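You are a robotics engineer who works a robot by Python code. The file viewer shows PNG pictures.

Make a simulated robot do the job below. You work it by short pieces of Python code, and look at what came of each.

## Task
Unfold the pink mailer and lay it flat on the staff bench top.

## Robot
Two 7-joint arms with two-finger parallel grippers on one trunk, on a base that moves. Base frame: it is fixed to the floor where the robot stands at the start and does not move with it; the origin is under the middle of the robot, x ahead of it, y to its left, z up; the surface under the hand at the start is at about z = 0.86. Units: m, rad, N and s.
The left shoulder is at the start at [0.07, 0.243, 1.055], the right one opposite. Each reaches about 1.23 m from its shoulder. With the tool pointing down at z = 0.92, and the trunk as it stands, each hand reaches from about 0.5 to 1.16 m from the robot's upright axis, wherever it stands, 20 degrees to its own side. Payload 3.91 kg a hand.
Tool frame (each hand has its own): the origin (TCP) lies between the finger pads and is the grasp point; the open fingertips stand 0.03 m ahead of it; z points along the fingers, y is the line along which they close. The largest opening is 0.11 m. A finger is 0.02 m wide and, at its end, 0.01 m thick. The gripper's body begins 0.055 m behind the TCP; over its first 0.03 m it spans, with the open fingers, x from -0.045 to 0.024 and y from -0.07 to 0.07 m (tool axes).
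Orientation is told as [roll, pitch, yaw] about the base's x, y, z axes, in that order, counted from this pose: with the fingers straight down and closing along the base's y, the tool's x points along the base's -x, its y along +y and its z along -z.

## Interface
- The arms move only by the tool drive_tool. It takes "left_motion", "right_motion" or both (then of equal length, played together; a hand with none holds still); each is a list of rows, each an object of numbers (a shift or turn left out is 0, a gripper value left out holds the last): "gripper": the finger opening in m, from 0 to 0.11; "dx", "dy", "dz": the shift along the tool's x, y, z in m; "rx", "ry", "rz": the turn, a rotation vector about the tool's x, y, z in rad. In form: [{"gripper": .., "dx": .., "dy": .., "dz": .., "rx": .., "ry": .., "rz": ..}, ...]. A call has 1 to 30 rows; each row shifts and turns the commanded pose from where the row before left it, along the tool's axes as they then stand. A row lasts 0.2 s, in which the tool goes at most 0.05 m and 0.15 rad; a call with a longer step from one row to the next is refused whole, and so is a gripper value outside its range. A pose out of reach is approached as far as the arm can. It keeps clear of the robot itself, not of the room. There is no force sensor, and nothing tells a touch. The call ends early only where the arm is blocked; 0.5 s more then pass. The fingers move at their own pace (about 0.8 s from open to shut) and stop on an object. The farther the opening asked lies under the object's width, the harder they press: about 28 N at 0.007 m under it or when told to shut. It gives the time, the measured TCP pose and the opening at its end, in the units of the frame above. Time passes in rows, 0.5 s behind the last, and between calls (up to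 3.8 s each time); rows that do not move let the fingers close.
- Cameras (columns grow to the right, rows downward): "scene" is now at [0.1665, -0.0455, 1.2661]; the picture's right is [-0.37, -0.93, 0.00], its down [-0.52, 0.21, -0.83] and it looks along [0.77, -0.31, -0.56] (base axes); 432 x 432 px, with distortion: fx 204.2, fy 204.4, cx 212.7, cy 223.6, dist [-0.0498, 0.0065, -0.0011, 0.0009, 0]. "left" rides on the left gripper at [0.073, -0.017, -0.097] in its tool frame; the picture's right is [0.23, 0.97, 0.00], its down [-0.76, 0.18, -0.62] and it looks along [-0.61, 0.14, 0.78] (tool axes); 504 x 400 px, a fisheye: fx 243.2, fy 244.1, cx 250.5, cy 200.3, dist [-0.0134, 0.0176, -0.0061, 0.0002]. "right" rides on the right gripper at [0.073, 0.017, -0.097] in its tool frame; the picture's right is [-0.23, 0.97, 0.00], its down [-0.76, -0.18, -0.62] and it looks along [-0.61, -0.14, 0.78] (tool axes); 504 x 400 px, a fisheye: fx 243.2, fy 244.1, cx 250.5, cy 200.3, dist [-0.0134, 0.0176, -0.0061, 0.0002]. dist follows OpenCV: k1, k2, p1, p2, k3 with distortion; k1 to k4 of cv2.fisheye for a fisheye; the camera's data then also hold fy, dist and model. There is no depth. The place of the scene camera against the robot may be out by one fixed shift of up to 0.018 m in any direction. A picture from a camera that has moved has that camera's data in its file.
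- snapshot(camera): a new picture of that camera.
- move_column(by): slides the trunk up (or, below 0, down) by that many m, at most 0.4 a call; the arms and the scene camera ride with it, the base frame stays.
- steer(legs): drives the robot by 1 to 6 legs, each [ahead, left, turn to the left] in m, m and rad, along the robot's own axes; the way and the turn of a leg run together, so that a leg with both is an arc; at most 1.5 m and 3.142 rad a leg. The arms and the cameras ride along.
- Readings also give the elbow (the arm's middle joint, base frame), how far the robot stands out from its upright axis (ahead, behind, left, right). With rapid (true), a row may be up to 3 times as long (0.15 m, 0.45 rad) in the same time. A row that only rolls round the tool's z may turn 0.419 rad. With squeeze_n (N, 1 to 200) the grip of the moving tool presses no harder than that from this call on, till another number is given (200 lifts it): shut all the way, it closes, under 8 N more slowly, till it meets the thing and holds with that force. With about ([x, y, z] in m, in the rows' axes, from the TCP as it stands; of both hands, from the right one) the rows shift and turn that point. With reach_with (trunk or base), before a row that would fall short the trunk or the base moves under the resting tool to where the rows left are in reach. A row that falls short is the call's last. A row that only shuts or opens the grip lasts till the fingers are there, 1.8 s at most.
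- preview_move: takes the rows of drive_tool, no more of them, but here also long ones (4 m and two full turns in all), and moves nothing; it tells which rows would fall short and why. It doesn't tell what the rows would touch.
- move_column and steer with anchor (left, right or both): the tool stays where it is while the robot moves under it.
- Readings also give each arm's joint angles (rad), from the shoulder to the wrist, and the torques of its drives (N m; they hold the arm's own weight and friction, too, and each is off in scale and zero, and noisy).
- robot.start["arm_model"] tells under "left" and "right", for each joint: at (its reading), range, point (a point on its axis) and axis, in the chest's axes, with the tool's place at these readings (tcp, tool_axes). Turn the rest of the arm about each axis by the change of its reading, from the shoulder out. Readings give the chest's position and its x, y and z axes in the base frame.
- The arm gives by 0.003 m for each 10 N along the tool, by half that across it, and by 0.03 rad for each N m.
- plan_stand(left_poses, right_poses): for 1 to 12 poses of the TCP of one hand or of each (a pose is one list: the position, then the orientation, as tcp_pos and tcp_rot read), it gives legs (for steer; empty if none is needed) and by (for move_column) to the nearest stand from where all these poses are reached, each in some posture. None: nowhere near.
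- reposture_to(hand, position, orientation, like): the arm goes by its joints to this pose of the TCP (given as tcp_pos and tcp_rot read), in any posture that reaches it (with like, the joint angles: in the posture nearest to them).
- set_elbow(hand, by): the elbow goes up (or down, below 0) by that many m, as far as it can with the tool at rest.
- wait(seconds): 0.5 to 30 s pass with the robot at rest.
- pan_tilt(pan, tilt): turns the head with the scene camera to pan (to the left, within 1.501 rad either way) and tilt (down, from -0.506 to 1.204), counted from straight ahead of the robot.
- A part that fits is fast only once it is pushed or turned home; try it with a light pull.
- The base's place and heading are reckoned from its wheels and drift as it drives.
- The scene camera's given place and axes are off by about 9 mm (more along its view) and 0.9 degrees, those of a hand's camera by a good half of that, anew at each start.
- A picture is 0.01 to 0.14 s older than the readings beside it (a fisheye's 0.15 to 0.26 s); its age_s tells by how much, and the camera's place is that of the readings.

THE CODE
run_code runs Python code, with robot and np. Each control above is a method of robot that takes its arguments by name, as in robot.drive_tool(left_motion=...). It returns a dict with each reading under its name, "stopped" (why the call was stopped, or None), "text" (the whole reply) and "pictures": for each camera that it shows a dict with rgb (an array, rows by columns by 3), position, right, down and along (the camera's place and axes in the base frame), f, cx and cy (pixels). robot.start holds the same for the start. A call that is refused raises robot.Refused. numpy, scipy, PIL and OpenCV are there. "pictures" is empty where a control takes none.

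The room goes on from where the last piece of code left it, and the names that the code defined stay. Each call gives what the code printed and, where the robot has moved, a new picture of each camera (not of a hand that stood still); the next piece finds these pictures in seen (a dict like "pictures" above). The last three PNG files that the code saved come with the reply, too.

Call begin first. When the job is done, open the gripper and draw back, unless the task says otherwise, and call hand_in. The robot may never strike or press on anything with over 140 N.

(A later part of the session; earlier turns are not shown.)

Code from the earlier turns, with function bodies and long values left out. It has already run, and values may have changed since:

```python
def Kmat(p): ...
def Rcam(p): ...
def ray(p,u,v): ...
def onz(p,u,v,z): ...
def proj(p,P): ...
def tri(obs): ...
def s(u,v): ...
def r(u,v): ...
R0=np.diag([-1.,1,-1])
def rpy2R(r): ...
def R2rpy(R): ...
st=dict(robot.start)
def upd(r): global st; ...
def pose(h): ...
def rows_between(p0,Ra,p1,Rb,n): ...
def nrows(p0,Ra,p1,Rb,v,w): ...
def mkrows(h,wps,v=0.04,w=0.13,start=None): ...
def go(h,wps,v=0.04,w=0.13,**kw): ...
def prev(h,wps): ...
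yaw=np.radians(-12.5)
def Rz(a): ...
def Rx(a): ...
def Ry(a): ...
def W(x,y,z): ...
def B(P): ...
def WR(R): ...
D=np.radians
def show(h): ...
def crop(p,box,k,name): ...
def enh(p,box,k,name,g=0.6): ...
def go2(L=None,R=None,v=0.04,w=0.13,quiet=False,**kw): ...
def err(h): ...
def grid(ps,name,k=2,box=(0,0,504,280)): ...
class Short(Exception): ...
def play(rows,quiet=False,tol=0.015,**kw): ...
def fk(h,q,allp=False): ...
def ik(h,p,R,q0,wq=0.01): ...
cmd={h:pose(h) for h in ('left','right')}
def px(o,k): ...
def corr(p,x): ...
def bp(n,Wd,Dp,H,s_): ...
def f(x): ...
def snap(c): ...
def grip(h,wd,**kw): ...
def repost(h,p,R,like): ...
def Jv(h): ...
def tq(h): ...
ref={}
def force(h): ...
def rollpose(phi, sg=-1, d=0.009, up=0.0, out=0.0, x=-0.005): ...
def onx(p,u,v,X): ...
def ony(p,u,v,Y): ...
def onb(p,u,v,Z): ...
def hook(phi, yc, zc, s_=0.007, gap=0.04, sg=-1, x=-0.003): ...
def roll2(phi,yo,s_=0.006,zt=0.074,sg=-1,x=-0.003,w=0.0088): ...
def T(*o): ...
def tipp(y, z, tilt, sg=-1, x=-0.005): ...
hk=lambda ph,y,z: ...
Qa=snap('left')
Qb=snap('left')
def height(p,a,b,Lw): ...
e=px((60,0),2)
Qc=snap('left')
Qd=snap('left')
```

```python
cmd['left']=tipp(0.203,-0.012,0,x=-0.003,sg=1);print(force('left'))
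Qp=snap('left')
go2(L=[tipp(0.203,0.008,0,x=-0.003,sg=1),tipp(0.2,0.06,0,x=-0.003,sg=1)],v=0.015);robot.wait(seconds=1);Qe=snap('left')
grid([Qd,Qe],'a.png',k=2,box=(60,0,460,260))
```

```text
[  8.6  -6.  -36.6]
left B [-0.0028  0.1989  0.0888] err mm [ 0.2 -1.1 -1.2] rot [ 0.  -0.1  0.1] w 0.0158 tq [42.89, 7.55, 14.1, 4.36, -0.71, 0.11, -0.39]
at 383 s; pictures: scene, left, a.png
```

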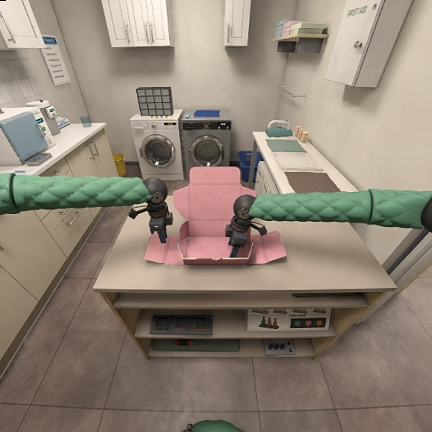

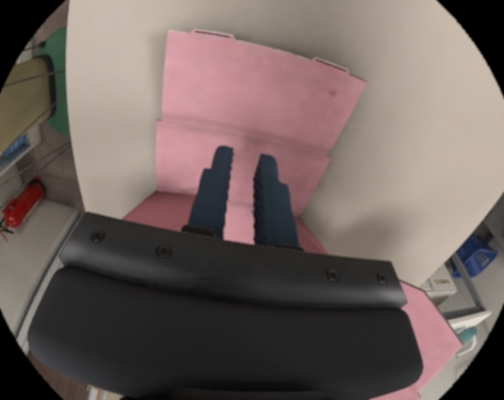

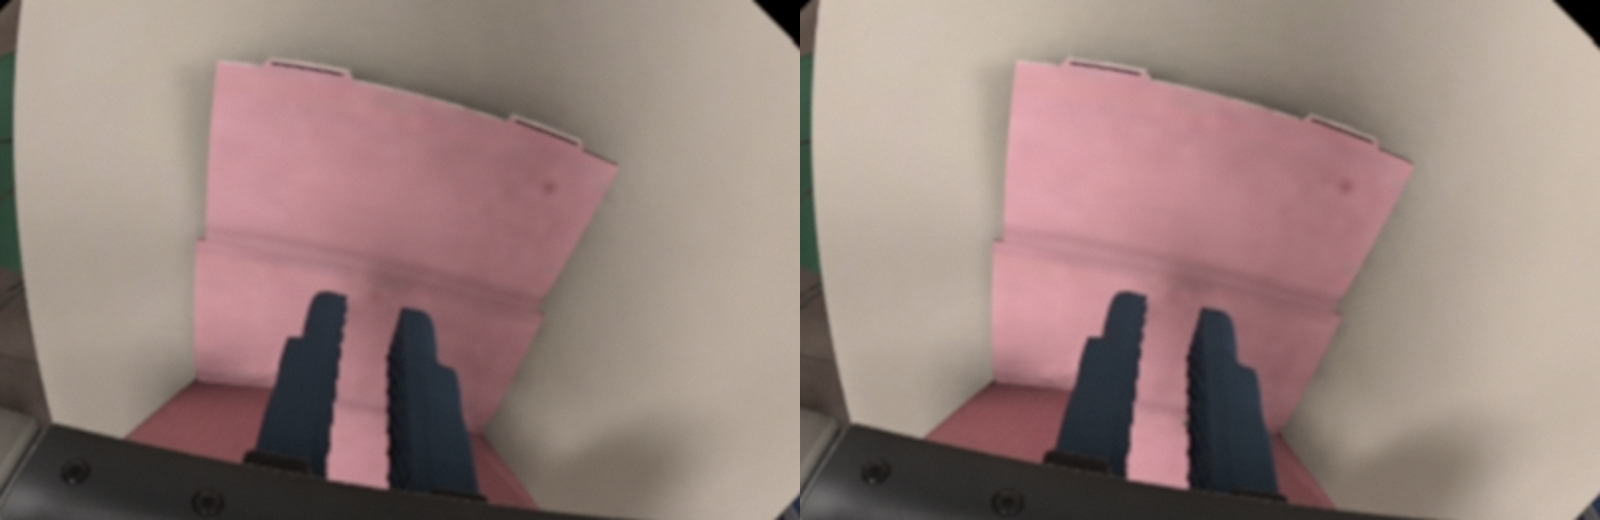

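```python
for k in ('robot x, y, heading','chest position','chest axes','head pan, tilt','trunk travel left (down, up)'): print(k,st[k])
err('right');print(force('right'))
go2(L=[tipp(0.2,0.13,0,x=-0.01,sg=1)]);Qa=snap('left')
go2(L=[(W(-0.03,0.15,0.19),WR(Rz(D(-12))@R0),0.09)]);Qb=snap('left')
crop(Qa,(60,0,460,260),3,'a.png');crop(Qb,(20,0,420,260),3,'b.png')
```

```text
robot x, y, heading [0.0009, 0.003, -0.228]
chest position [0.0102, -0.001, 1.2875]
chest axes [[0.975, -0.2219, -0.0082], [0.2219, 0.9751, -0.0006], [0.0082, -0.0012, 1.0]]
head pan, tilt [-0.002, 0.702]
trunk travel left (down, up) [-0.733, 0.207]
right B [-0.0133 -0.0689  0.0335] err mm [1.7 2.3 9. ] rot [-0.1 -0.1 -0.1] w 0.0606 tq [33.12, 4.29, 5.04, 0.33, -0.03, -0.96, 0.2]
[  0.6  -0.3 -23.1]
left B [-0.0097  0.1992  0.1587] err mm [ 0.3 -0.8 -1.3] rot [ 0.  -0.1  0.1] w 0.0158 tq [41.29, 6.17, 14.35, 2.78, -0.77, 0.19, -0.36]
left B [-0.0301  0.1487  0.1904] err mm [-0.1 -1.3  0.4] rot [-0.2  0.   0.3] w 0.0899 tq [41.54, 5.68, 14.42, 2.56, -0.8, 0.19, -0.39]
at 386 s; pictures: scene, left, a.png, b.png
```

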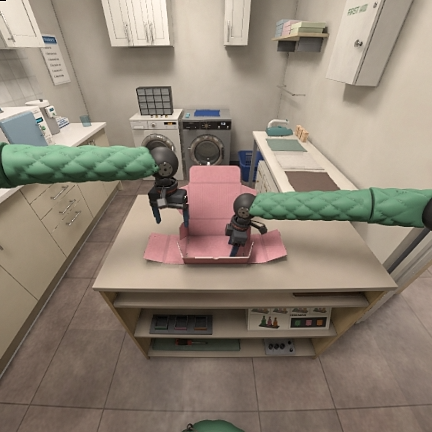

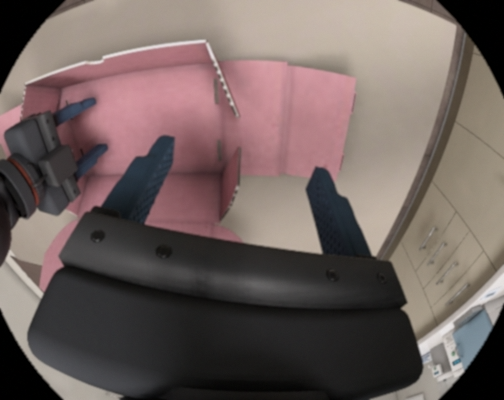

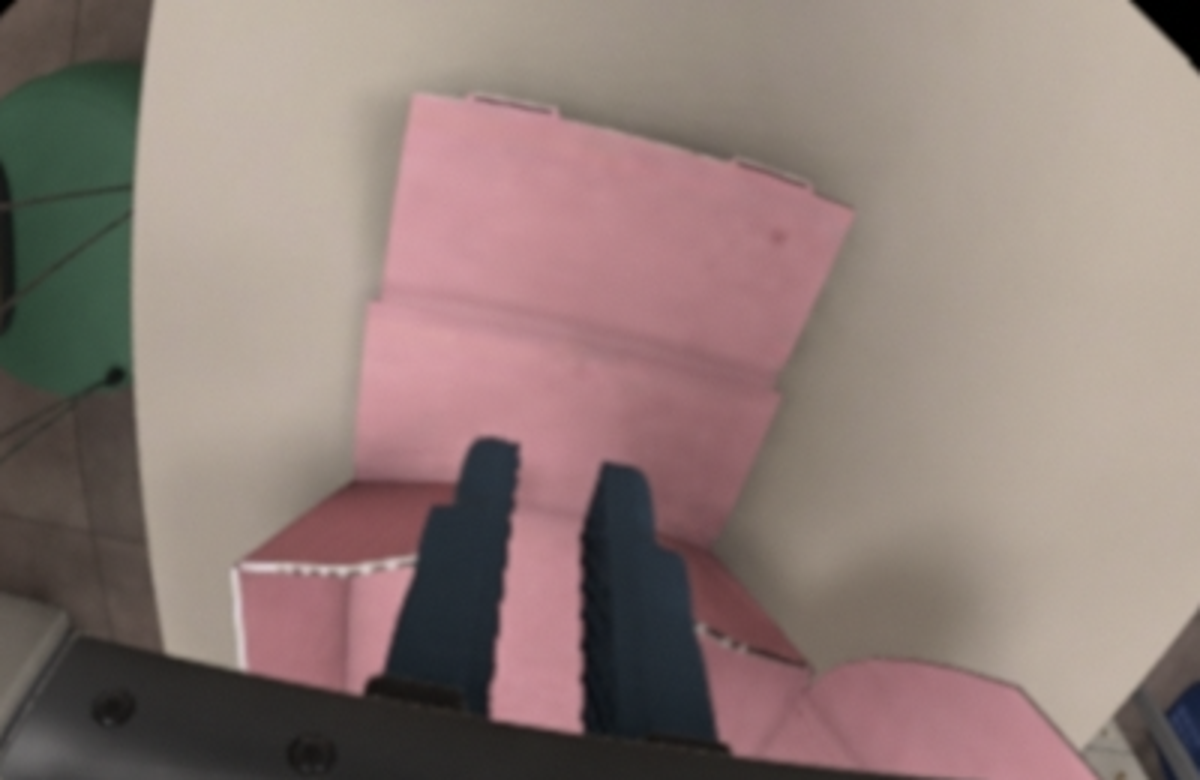

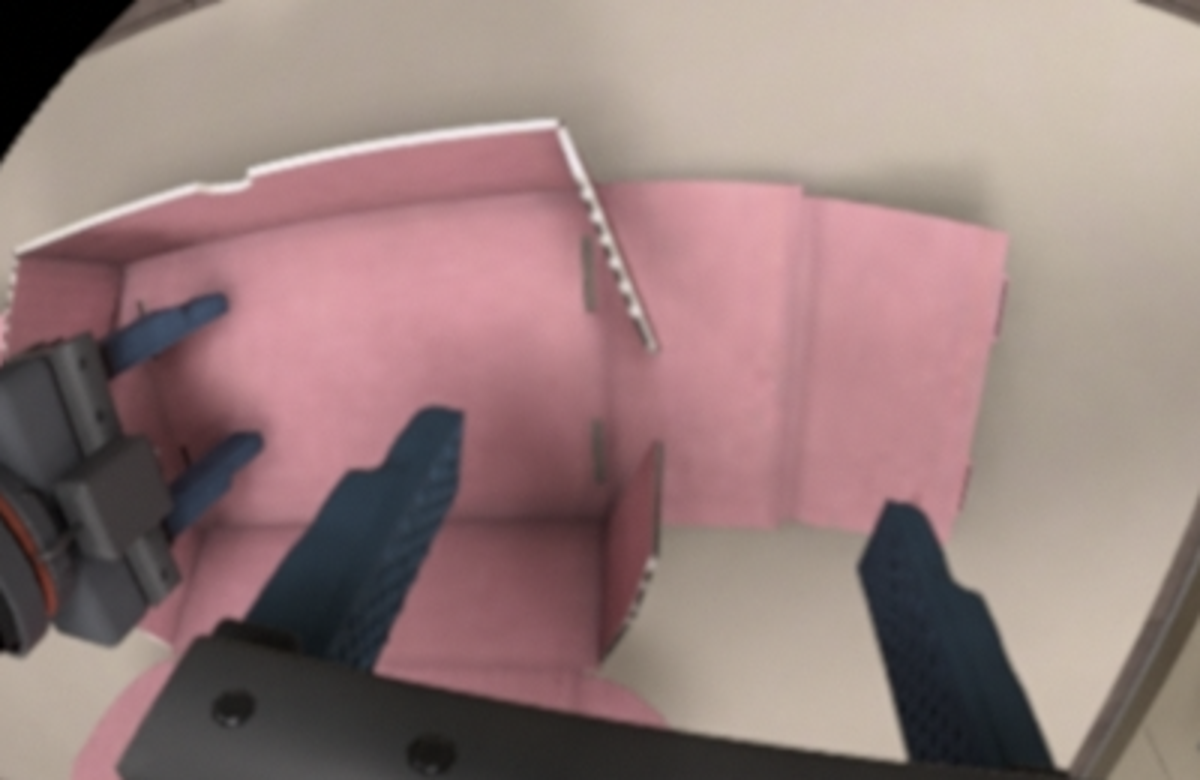

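```python
e1=px((60,0),3);e2=px((20,0),3)
print('front top',T((Qa,*e1(237,568)),(Qb,*e2(558,122))))
print('back top',T((Qa,*e1(808,668)),(Qb,*e2(597,662))))
print('side front spine',T((Qa,*e1(369,302)),(Qb,*e2(803,186))))
print('side back spine',T((Qa,*e1(781,394)),(Qb,*e2(775,528))))
print('free front',T((Qa,*e1(414,94)),(Qb,*e2(1009,233))))
print('front bottom',onb(Qa,*e1(354,481),0.003),'back bottom',onb(Qb,*e2(607,522),0.003))
print('slots',[onb(Qb,*e2(*uv),0.002) for uv in [(585,236),(591,311),(597,421),(601,482)]])
print('right front top',onb(Qb,*e2(17,252),0.07))
```

```text
front top (array([-0.1027,  0.1138,  0.0731]), [0.0018, 0.0018])
back top (array([0.1049, 0.1165, 0.0736]), [0.0002, 0.0002])
side front spine (array([-0.0771,  0.1926,  0.0095]), [0.001, 0.001])
side back spine (array([0.0767, 0.1935, 0.0119]), [0.0001, 0.0001])
free front (array([-0.0707,  0.2697,  0.0251]), [0.0001, 0.0001])
front bottom [-0.0783  0.1129  0.003 ] back bottom [0.0817 0.1152 0.003 ]
slots [array([-0.0525,  0.1099,  0.002 ]), array([-0.0208,  0.1116,  0.002 ]), array([0.0295, 0.1125, 0.002 ]), array([0.0604, 0.1131, 0.002 ])]
right front top [-0.0951 -0.1144  0.07  ]
at 386 s; pictures: none, as the robot has not moved
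```

```python
def earpose(a,sx,sg,tau,pitch,r=0.052,h=0.042,yh=0.1135,x0=0.0765):
    n=np.array([-sx*np.cos(tau),0,np.sin(tau)]);Y=np.array([0,sg,0.])
    H=np.array([sx*(x0+h*np.sin(tau)),sg*yh,h*np.cos(tau)])
    d=np.cos(a)*Y+np.sin(a)*n;m=-np.sin(a)*Y+np.cos(a)*n
    R=Ry(pitch)@R0
    c=H+r*d+m*(0.009*abs(m@R[:,0])+0.01*abs(m@R[:,1])+0.001)
    return W(*(c-0.03*R[:,2])),WR(R)
ep=lambda a,**k: earpose(D(a),-1,1,D(21),0,**k)
p,R=ep(88,r=0.048);print(B(p))
go2(L=[(p+[0,0,0.07],R,0.0)])
go2(L=[(p,R)],v=0.015)
Ss=[snap('scene')]
go2(L=[ep(a,r=0.05) for a in (70,55,40,25)],v=0.008);Ss.append(snap('scene'))
go2(L=[ep(a,r=0.055) for a in (10,0,-13)],v=0.006);robot.wait(seconds=3);Ss.append(snap('scene'));Qa=snap('left')
go2(L=[ep(20,r=0.055)],v=0.01);Ss.append(snap('scene'))
p,R=cmd['left'];go2(L=[(p+[0,0,0.08],R,0.06)]);Qb=snap('left')
grid(Ss,'b.png',k=6,box=(130,185,250,285));grid([Qa,Qb],'a.png',k=2,box=(60,0,460,260))
```

```text
[-0.0464  0.1039  0.0865]
left B [-0.0458  0.103   0.1558] err mm [ 0.6 -0.9 -0.7] rot [0.2 0.1 0.1] w 0.0 tq [43.13, 7.03, 14.17, 3.2, -0.86, 0.18, -0.46]
left B [-0.0451  0.1028  0.0866] err mm [ 1.3 -1.1  0.1] rot [0.2 0.1 0.1] w 0.0 tq [43.31, 7.36, 14.48, 5.55, -0.96, 0.3, -0.35]
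left B [-0.061   0.1514  0.0808] err mm [-0.1 -2.  -0.2] rot [0.1 0.1 0.1] w 0.0 tq [41.3, 7.41, 13.41, 5.19, -0.96, -0.03, -0.29]
left B [-0.0927  0.1686  0.0686] err mm [ 0.  -1.  -0.2] rot [0.2 0.1 0.1] w 0.0 tq [38.16, 7.12, 12.98, 6.91, -0.71, 0.17, -0.31]
left B [-0.0648  0.1584  0.0799] err mm [-1.6 -2.5 -0.2] rot [0.2 0.1 0.1] w 0.0 tq [41.3, 8.08, 13.52, 5.31, -0.97, 0.3, -0.26]
left B [-0.0627  0.1581  0.1603] err mm [ 0.5 -2.9  0.2] rot [ 0.1 -0.1  0. ] w 0.0599 tq [40.3, 5.85, 13.81, 3.95, -0.87, 0.21, -0.29]
at 398 s; pictures: scene, left, b.png, a.png
```

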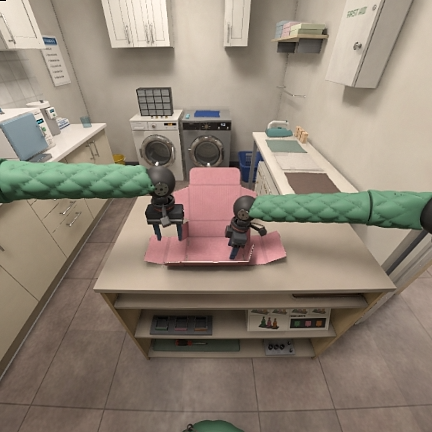

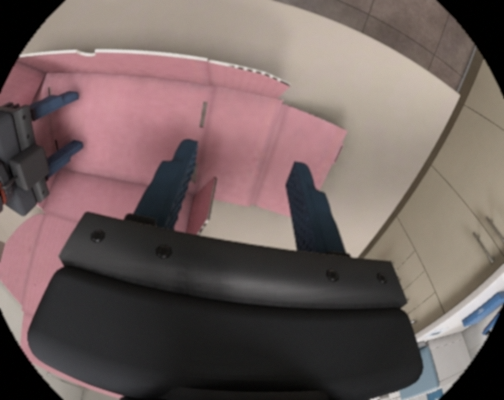

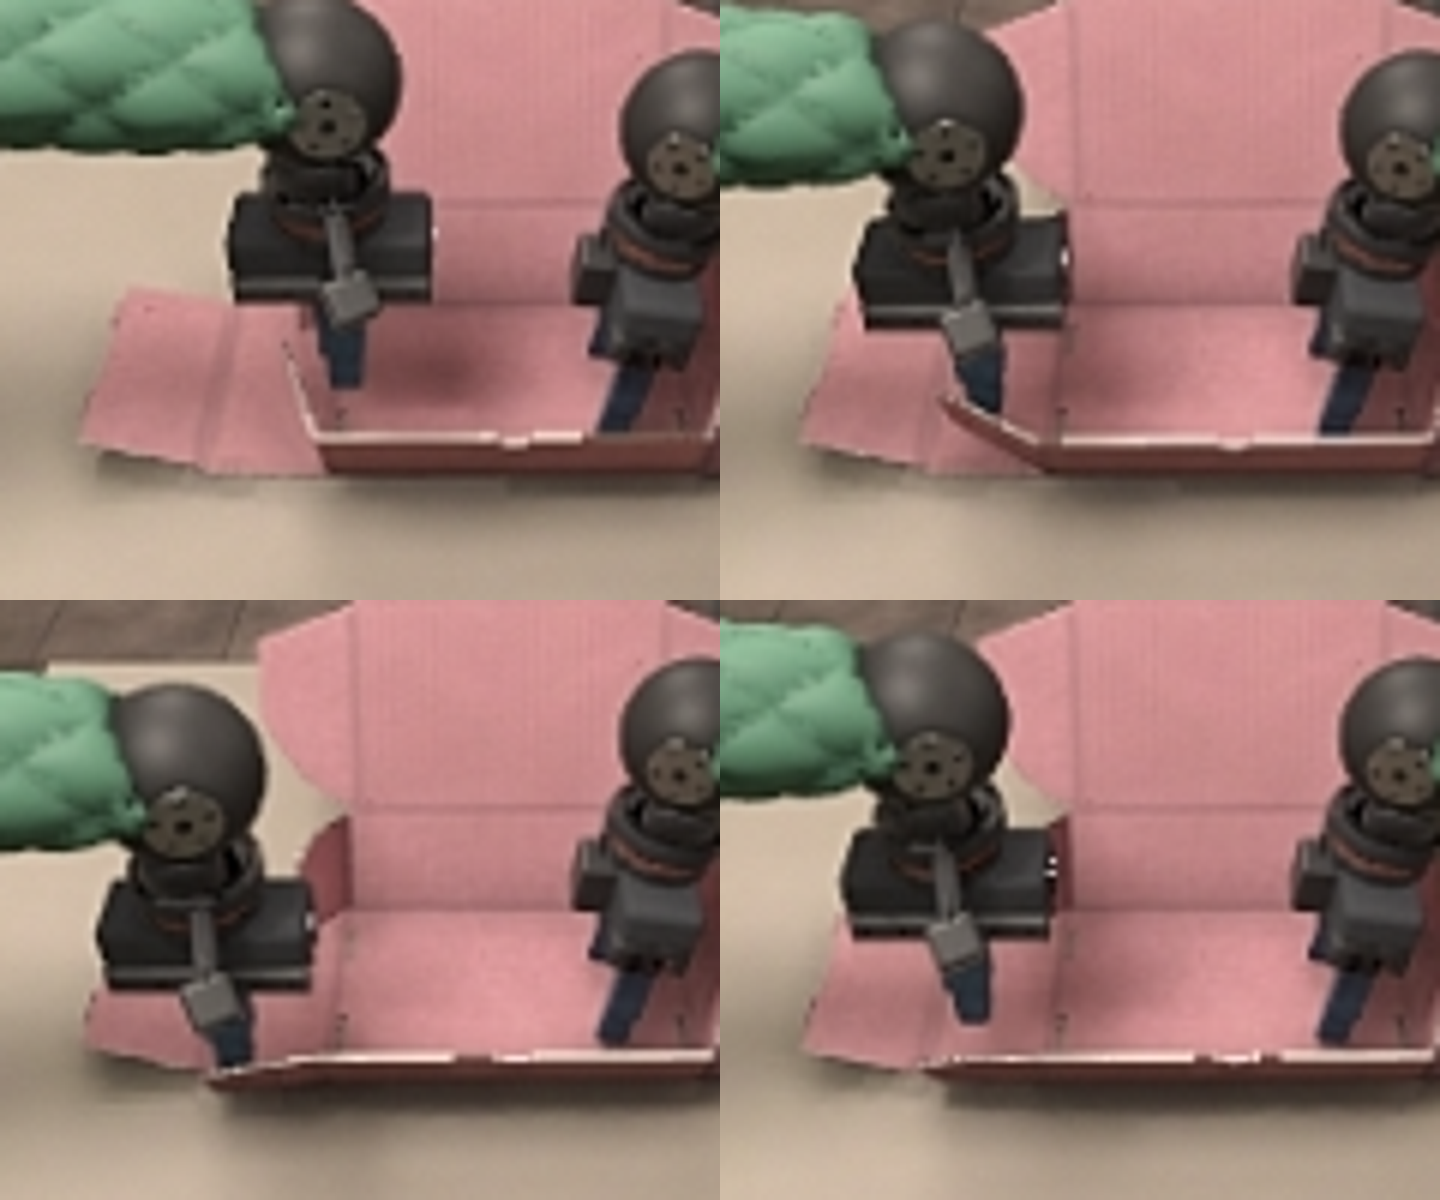

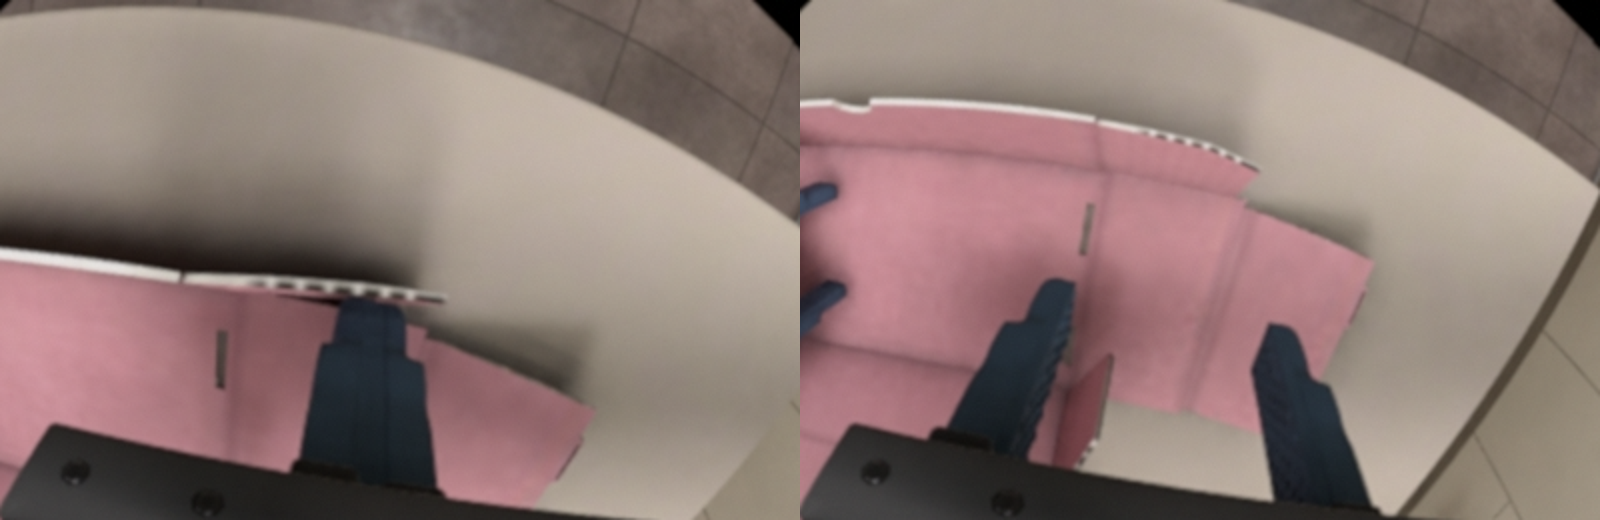

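```python
ep=lambda a,**k: earpose(D(a),1,1,D(22),D(-20),x0=0.078,**k)
p,R=ep(90,r=0.045);print(B(p))
go2(L=[(p-0.07*R[:,2],R,0.0)])
go2(L=[(p,R)],v=0.015)
Ss=[snap('scene')]
go2(L=[ep(a,r=0.048) for a in (70,55,40,25)],v=0.008);Ss.append(snap('scene'))
go2(L=[ep(a,r=0.055) for a in (10,0,-12)],v=0.006);robot.wait(seconds=3);Ss.append(snap('scene'));Qa=snap('left')
go2(L=[ep(25,r=0.055)],v=0.01);Ss.append(snap('scene'))
p,R=cmd['left'];go2(L=[(p-0.06*R[:,2],R,0.08)]);Qb=snap('left')
grid(Ss,'b.png',k=6,box=(130,170,250,270));grid([Qa,Qb],'a.png',k=2,box=(60,0,460,260))
```

```text
[0.0417 0.1025 0.084 ]
left B [0.0179 0.0995 0.1493] err mm [ 0.1 -3.  -0.5] rot [-0.1 -0.1 -0.1] w 0.0 tq [42.88, 6.95, 14.13, 4.48, -1.37, 0.36, -0.36]
left B [0.0426 0.1005 0.085 ] err mm [ 0.8 -2.   1. ] rot [-0.1 -0.1 -0. ] w 0.0 tq [44.0, 7.71, 14.35, 4.41, -1.39, 0.43, -0.33]
left B [0.0552 0.1513 0.0778] err mm [-0.  -0.9 -0.8] rot [-0.1 -0.1 -0.1] w 0.0 tq [43.9, 7.32, 14.54, 5.02, -1.26, 0.38, -0.38]
left B [0.0857 0.1683 0.0671] err mm [ 0.3 -1.   0.7] rot [-0.2  0.  -0.2] w 0.0 tq [44.93, 8.03, 14.52, 4.93, -1.38, 0.44, -0.27]
left B [0.052  0.1578 0.0789] err mm [-0.5 -0.8 -0.8] rot [-0.2 -0.1 -0. ] w 0.0 tq [44.33, 7.85, 14.41, 4.93, -1.16, 0.38, -0.34]
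left B [0.0316 0.1568 0.1348] err mm [-0.3 -1.8 -1.3] rot [-0.2  0.2 -0.2] w 0.0803 tq [42.53, 7.44, 14.86, 3.78, -1.47, 0.29, -0.33]
at 410 s; pictures: scene, left, b.png, a.png
```

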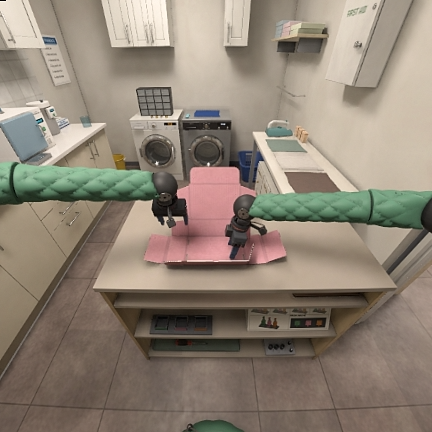

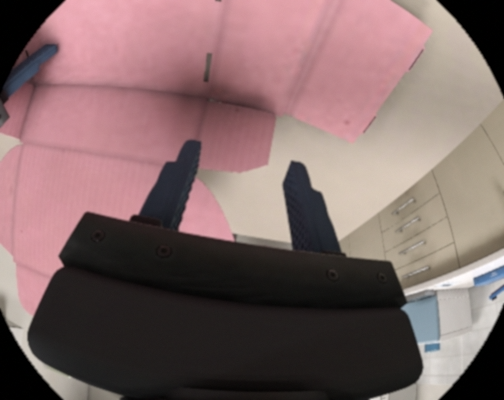

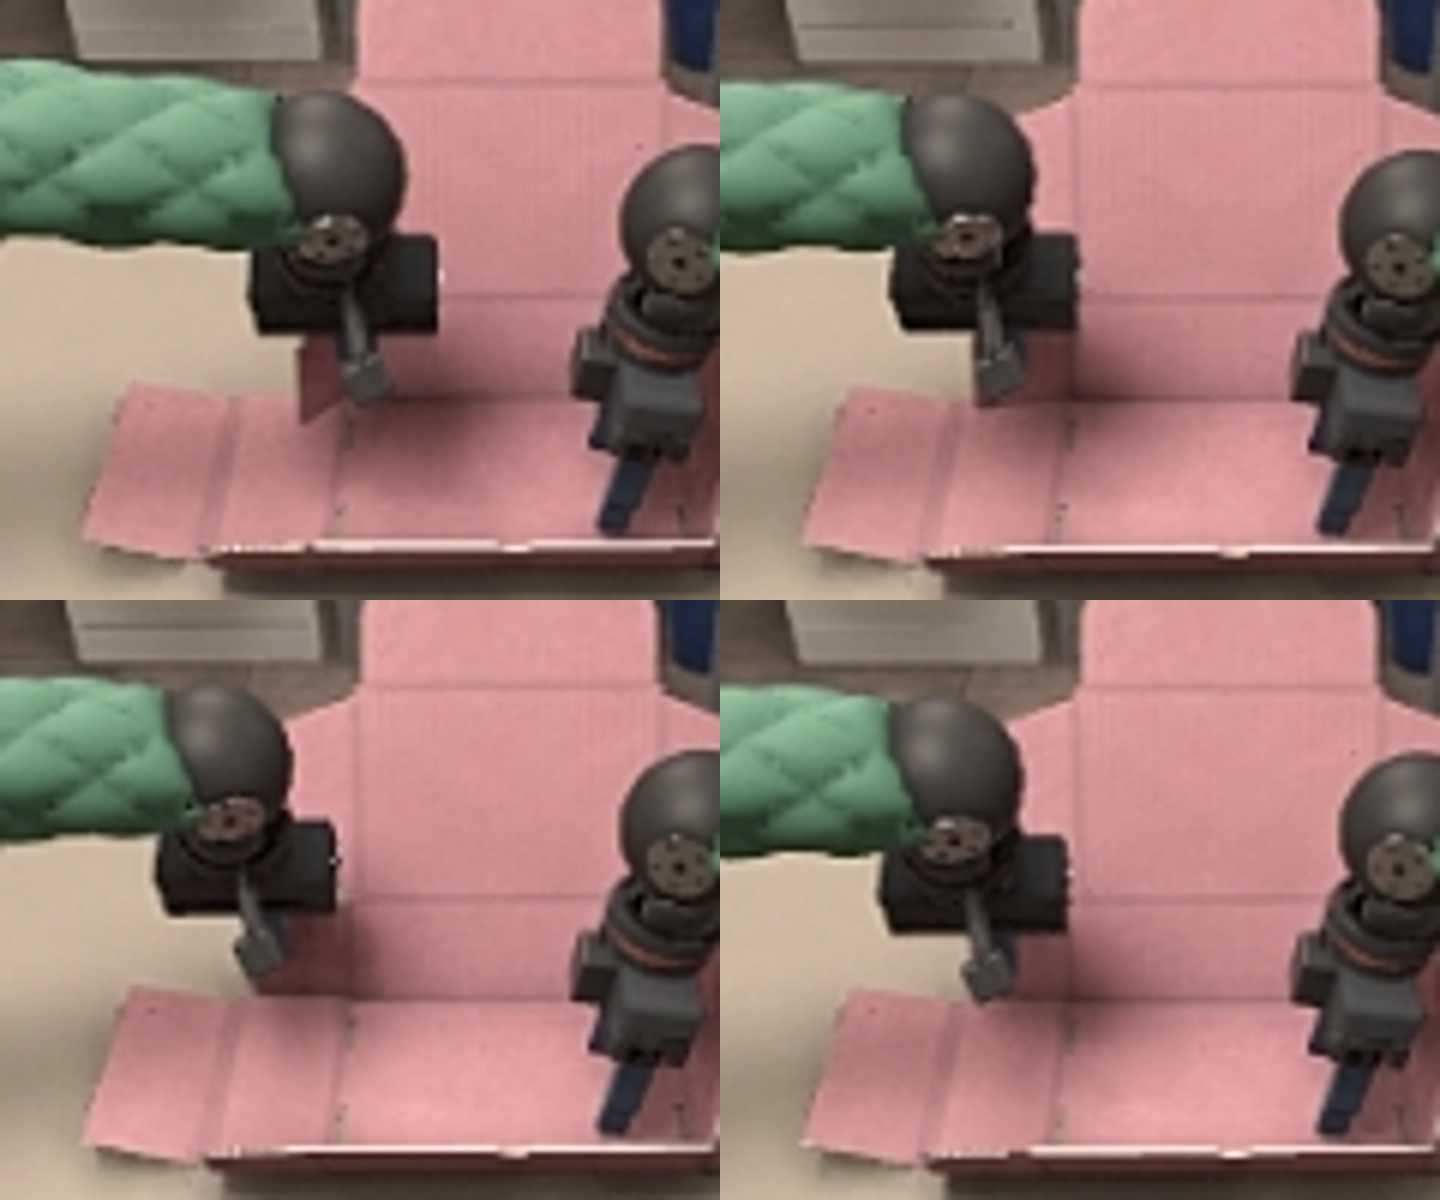

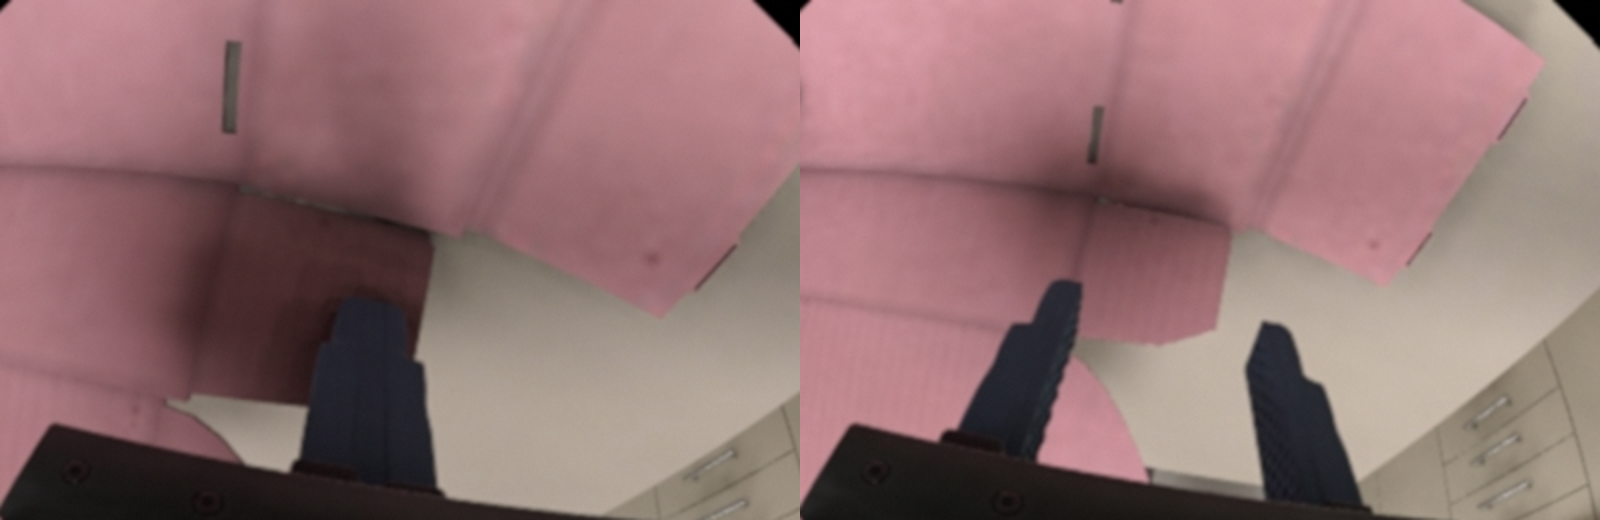

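```python
go2(L=[(W(0.0,0.24,0.16),WR(R0)),(W(0.06,0.27,0.15),WR(Rx(D(-25))@Rz(D(-90))@R0),0.11)]);Qa=snap('left')
go2(L=[(W(-0.07,0.25,0.10),WR(Rx(D(-25))@Rz(D(-90))@R0),0.11)]);Qc=snap('left')
crop(Qa,(0,0,504,280),2.5,'a.png');crop(Qc,(0,0,504,280),2.5,'b.png')
```

```text
left B [0.0604 0.2691 0.1487] err mm [ 0.4 -0.9 -1.3] rot [-0.4  0.1 -0.2] w 0.1101 tq [40.57, 8.32, 14.96, 4.89, -0.56, 0.69, -0.29]
left B [-0.0695  0.2493  0.0993] err mm [ 0.5 -0.7 -0.7] rot [-0.2 -0.   0.1] w 0.1101 tq [32.17, 9.84, 14.06, 6.33, -0.52, 0.65, -0.36]
at 415 s; pictures: scene, left, a.png, b.png
```

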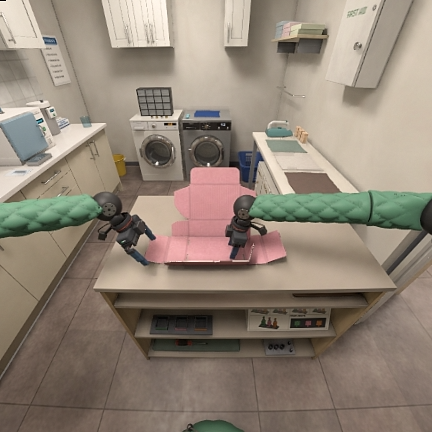

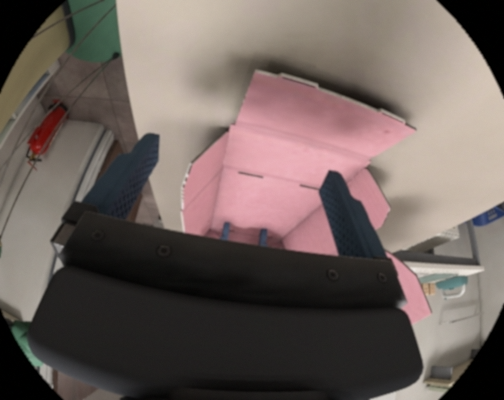

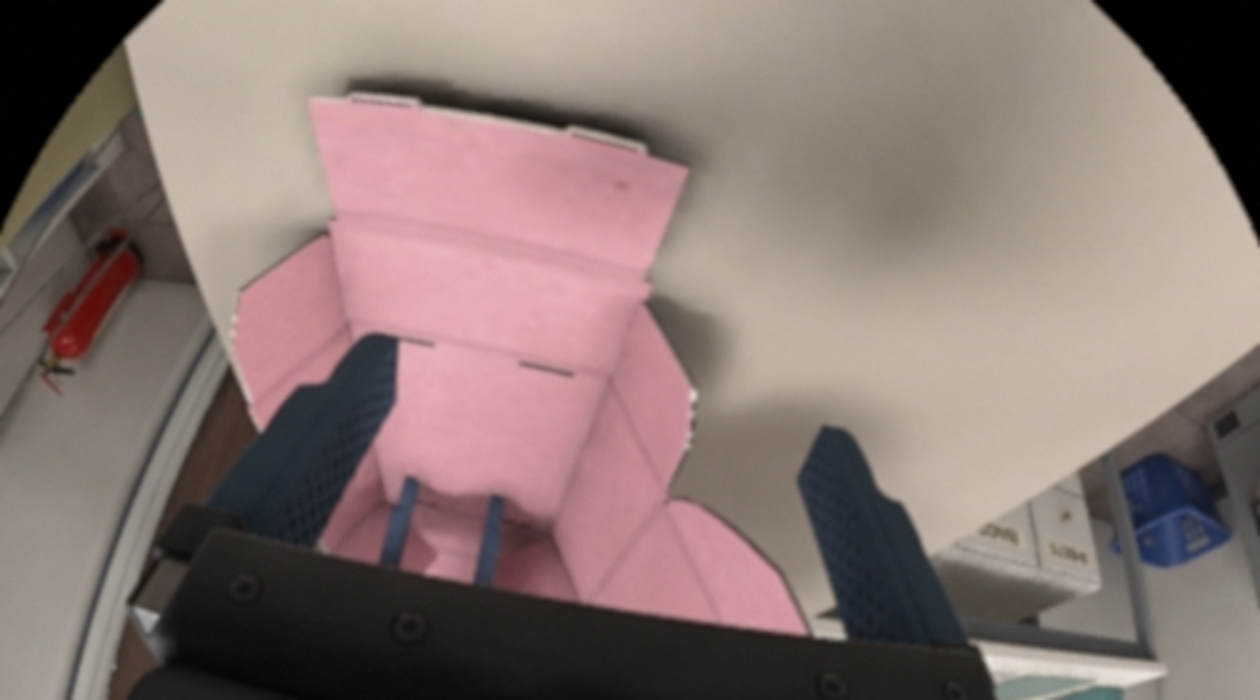

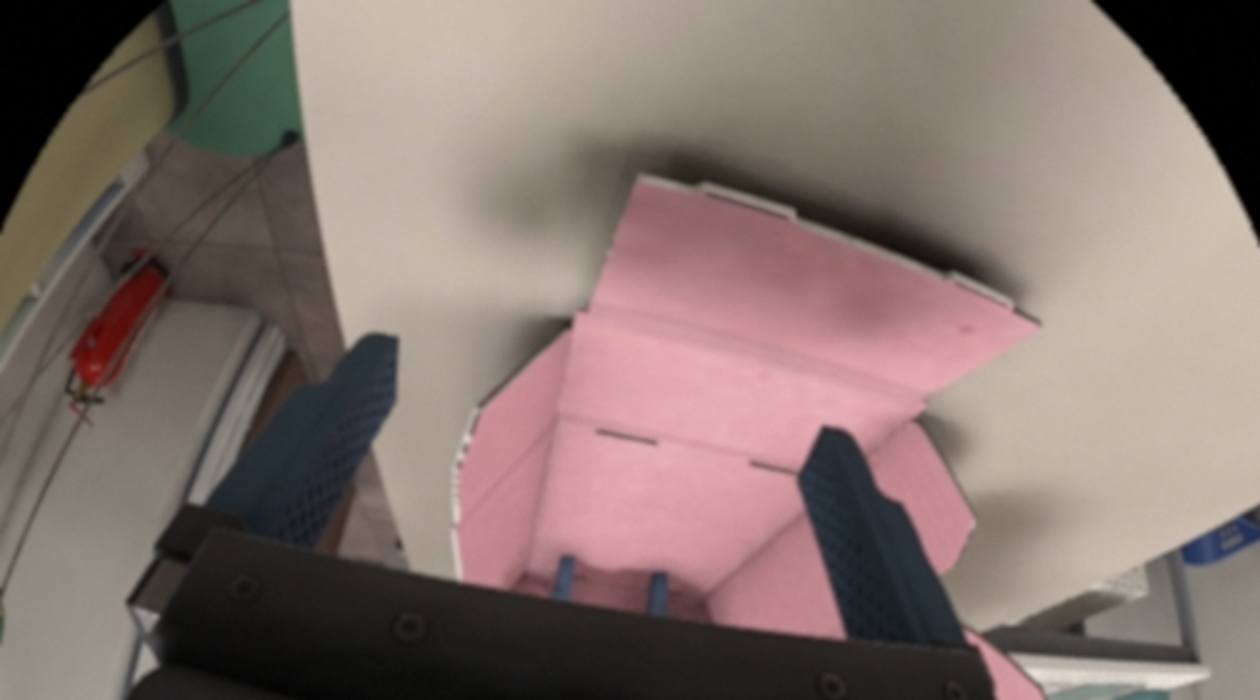

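```python
e=px((0,0),2.5)
for n,a_,b_ in [('F ear top',(240,292),(478,408)),('F wall top',(251,408),(455,525)),('F ear bot',(326,235),(570,332)),('B ear top',(695,390),(976,521)),('B ear bot',(643,305),(917,420))]:
    X,r_=T((Qa,*e(*a_)),(Qc,*e(*b_)));print(n,X,r_,'tilt',np.degrees(np.arctan2(abs(X[0])-0.077,X[2])).round(1))
go2(L=[tipp(0.2,0.14,0,sg=1,x=-0.005)+(0.06,),tipp(0.06,0.12,D(5),sg=1,x=-0.005),tipp(0.055,0.012,D(5),sg=1,x=-0.005)],v=0.03)
ref['left']=tq('left')
go2(L=[tipp(0.055,-0.002,D(5),sg=1,x=-0.005)],v=0.004);print(force('left'))
go2(R=[tipp(0.066,0.015,D(10),x=-0.015)],v=0.006)
go2(R=[tipp(0.075,0.125,D(5),x=-0.01),(W(-0.03,-0.16,0.19),WR(Rz(D(12))@R0),0.09)],v=0.03)
Qa=snap('right');crop(Qa,(84,0,484,260),3,'a.png')
```

```text
F ear top [-0.1094  0.1848  0.0453] [0.0024, 0.0024] tilt 35.6
F wall top [-0.1168  0.1164  0.0646] [0.0008, 0.0008] tilt 31.7
F ear bot [-0.083  0.182  0.001] [0.0028, 0.0028] tilt 80.8
B ear top [0.1047 0.1778 0.0485] [0.0005, 0.0005] tilt 29.7
B ear bot [0.078  0.176  0.0021] [0.0014, 0.0014] tilt 24.8
left B [-0.0046  0.0551  0.041 ] err mm [ 0.4 -2.5 -0.9] rot [-0.1 -0.1  0.2] w 0.0601 tq [46.63, 8.64, 14.74, 5.62, -0.92, 0.24, -0.31]
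left B [-0.005   0.0558  0.0337] err mm [-0.  -1.8  5.8] rot [ 0.  -0.1  0.3] w 0.0607 tq [36.21, 7.15, 8.78, 3.03, -1.32, 0.55, -0.4]
[  4.5  -4.4 -17.5]
right B [-0.0146 -0.07    0.0437] err mm [ 0.4  1.2 -0.8] rot [ 0.  -0.1 -0.2] w 0.0605 tq [47.61, 4.05, 16.51, 2.79, 0.41, -0.48, 0.12]
right B [-0.03   -0.1595  0.1887] err mm [ 0.   0.5 -1.3] rot [0.2 0.  0.2] w 0.0902 tq [45.7, 1.22, 16.87, 0.67, 0.34, -0.75, 0.04]
at 424 s; pictures: scene, right, left, a.png
```

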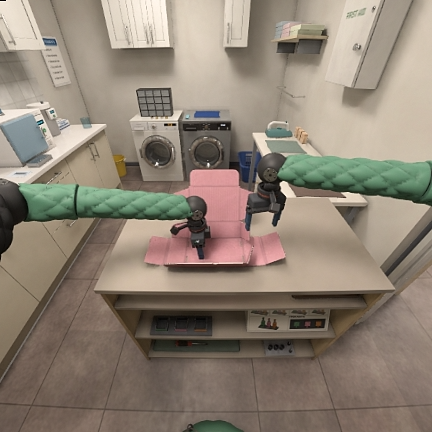

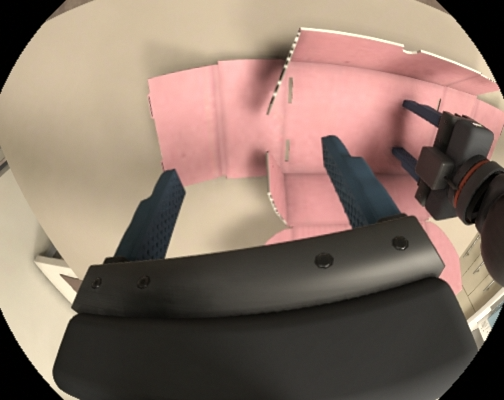

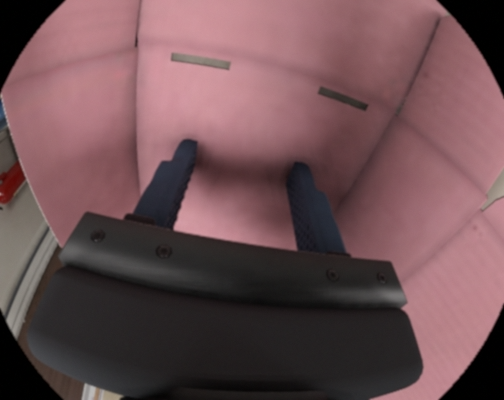

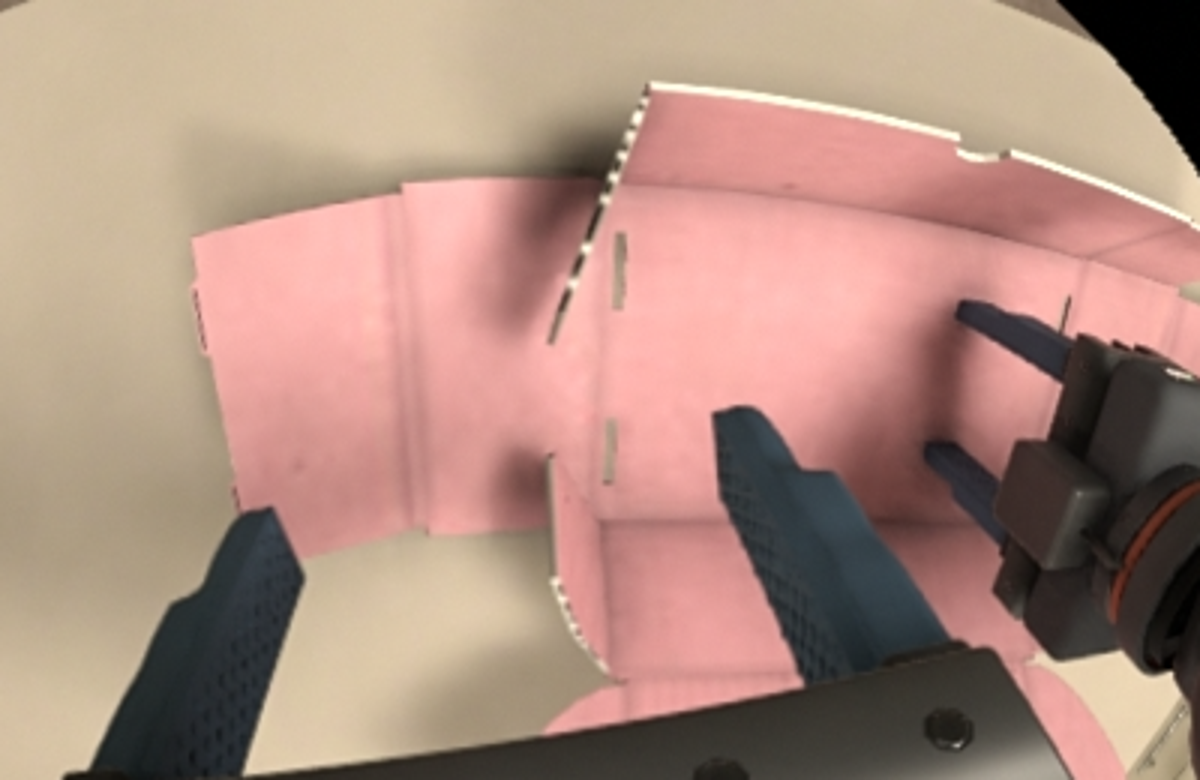

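```python
e=px((84,0),3)
def oncyl(p,uv,X0,rad):
    o,d=ray(p,*uv);o=B(o);d=Rz(yaw).T@d
    a_=d[0]**2+d[2]**2;b_=2*((o[0]-X0)*d[0]+(o[2]-0.001)*d[2]);c_=(o[0]-X0)**2+(o[2]-0.001)**2-rad**2
    t=(-b_-np.sqrt(b_*b_-4*a_*c_))/2/a_;P=o+t*d;return P,np.degrees(np.arctan2(abs(P[0]-X0),P[2]))
print(oncyl(Qa,e(650,86),-0.0765,0.075),oncyl(Qa,e(612,678),0.0765,0.075))
print(onb(Qa,*e(623,184),0.003),onb(Qa,*e(600,520),0.003))
tf=oncyl(Qa,e(650,86),-0.0765,0.075)[1]
assert 27<tf<35
ep=lambda a,**k: earpose(D(a),-1,-1,D(tf),0,yh=0.1135,h=0.04,**k)
p,R=ep(88,r=0.048);print(B(p))
go2(R=[(p+[0,0,0.07],R,0.0)])
go2(R=[(p,R)],v=0.015)
Ss=[snap('scene')]
go2(R=[ep(a,r=0.05) for a in (70,55,40,25)],v=0.008);Ss.append(snap('scene'))
go2(R=[ep(a,r=0.055) for a in (10,0,-12)],v=0.006);robot.wait(seconds=3);Ss.append(snap('scene'));Qa=snap('right')
go2(R=[ep(20,r=0.055)],v=0.01);Ss.append(snap('scene'))
p,R=cmd['right'];go2(R=[(p+[0,0,0.08],R,0.06)]);Qb=snap('right')
grid(Ss,'b.png',k=6,box=(185,185,305,285));grid([Qa,Qb],'a.png',k=2,box=(60,0,460,260))
```

```text
(array([-0.1121, -0.1165,  0.067 ]), np.float64(27.9861195984903)) (array([ 0.113 , -0.1155,  0.0665]), np.float64(28.771261616987466))
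[-0.0754 -0.1137  0.003 ] [ 0.0747 -0.1166  0.003 ]
[-0.0526 -0.1039  0.088 ]
right B [-0.0531 -0.1024  0.1579] err mm [-0.5  1.5 -0.1] rot [ 0.   0.2 -0.1] w 0.0664 tq [45.61, 3.26, 16.57, 1.24, 0.37, -0.61, 0.07]
right B [-0.0522 -0.1019  0.0872] err mm [ 0.4  2.  -0.8] rot [ 0.1  0.3 -0.1] w 0.0023 tq [46.31, 2.84, 16.75, 2.74, 0.34, -0.72, 0.12]
right B [-0.0677 -0.1531  0.0781] err mm [-1.   0.5 -2.4] rot [ 0.2  0.3 -0. ] w 0.0001 tq [43.3, 3.24, 15.83, 2.2, 0.53, -0.81, 0.09]
right B [-0.0955 -0.1686  0.0641] err mm [ 0.5  1.  -0.8] rot [ 0.2  0.3 -0. ] w 0.0001 tq [40.1, 4.15, 14.21, 4.8, 0.81, -0.84, 0.16]
right B [-0.0689 -0.1594  0.0784] err mm [-0.1  1.7 -1. ] rot [ 0.2  0.3 -0. ] w 0.0001 tq [43.03, 4.55, 15.54, 3.32, 0.43, -0.62, 0.18]
right B [-0.0689 -0.1595  0.1579] err mm [-0.1  1.6 -1.5] rot [-0.1 -0.2  0. ] w 0.0595 tq [43.48, 1.86, 16.14, 1.13, 0.45, -0.7, 0.08]
at 436 s; pictures: scene, right, b.png, a.png
```

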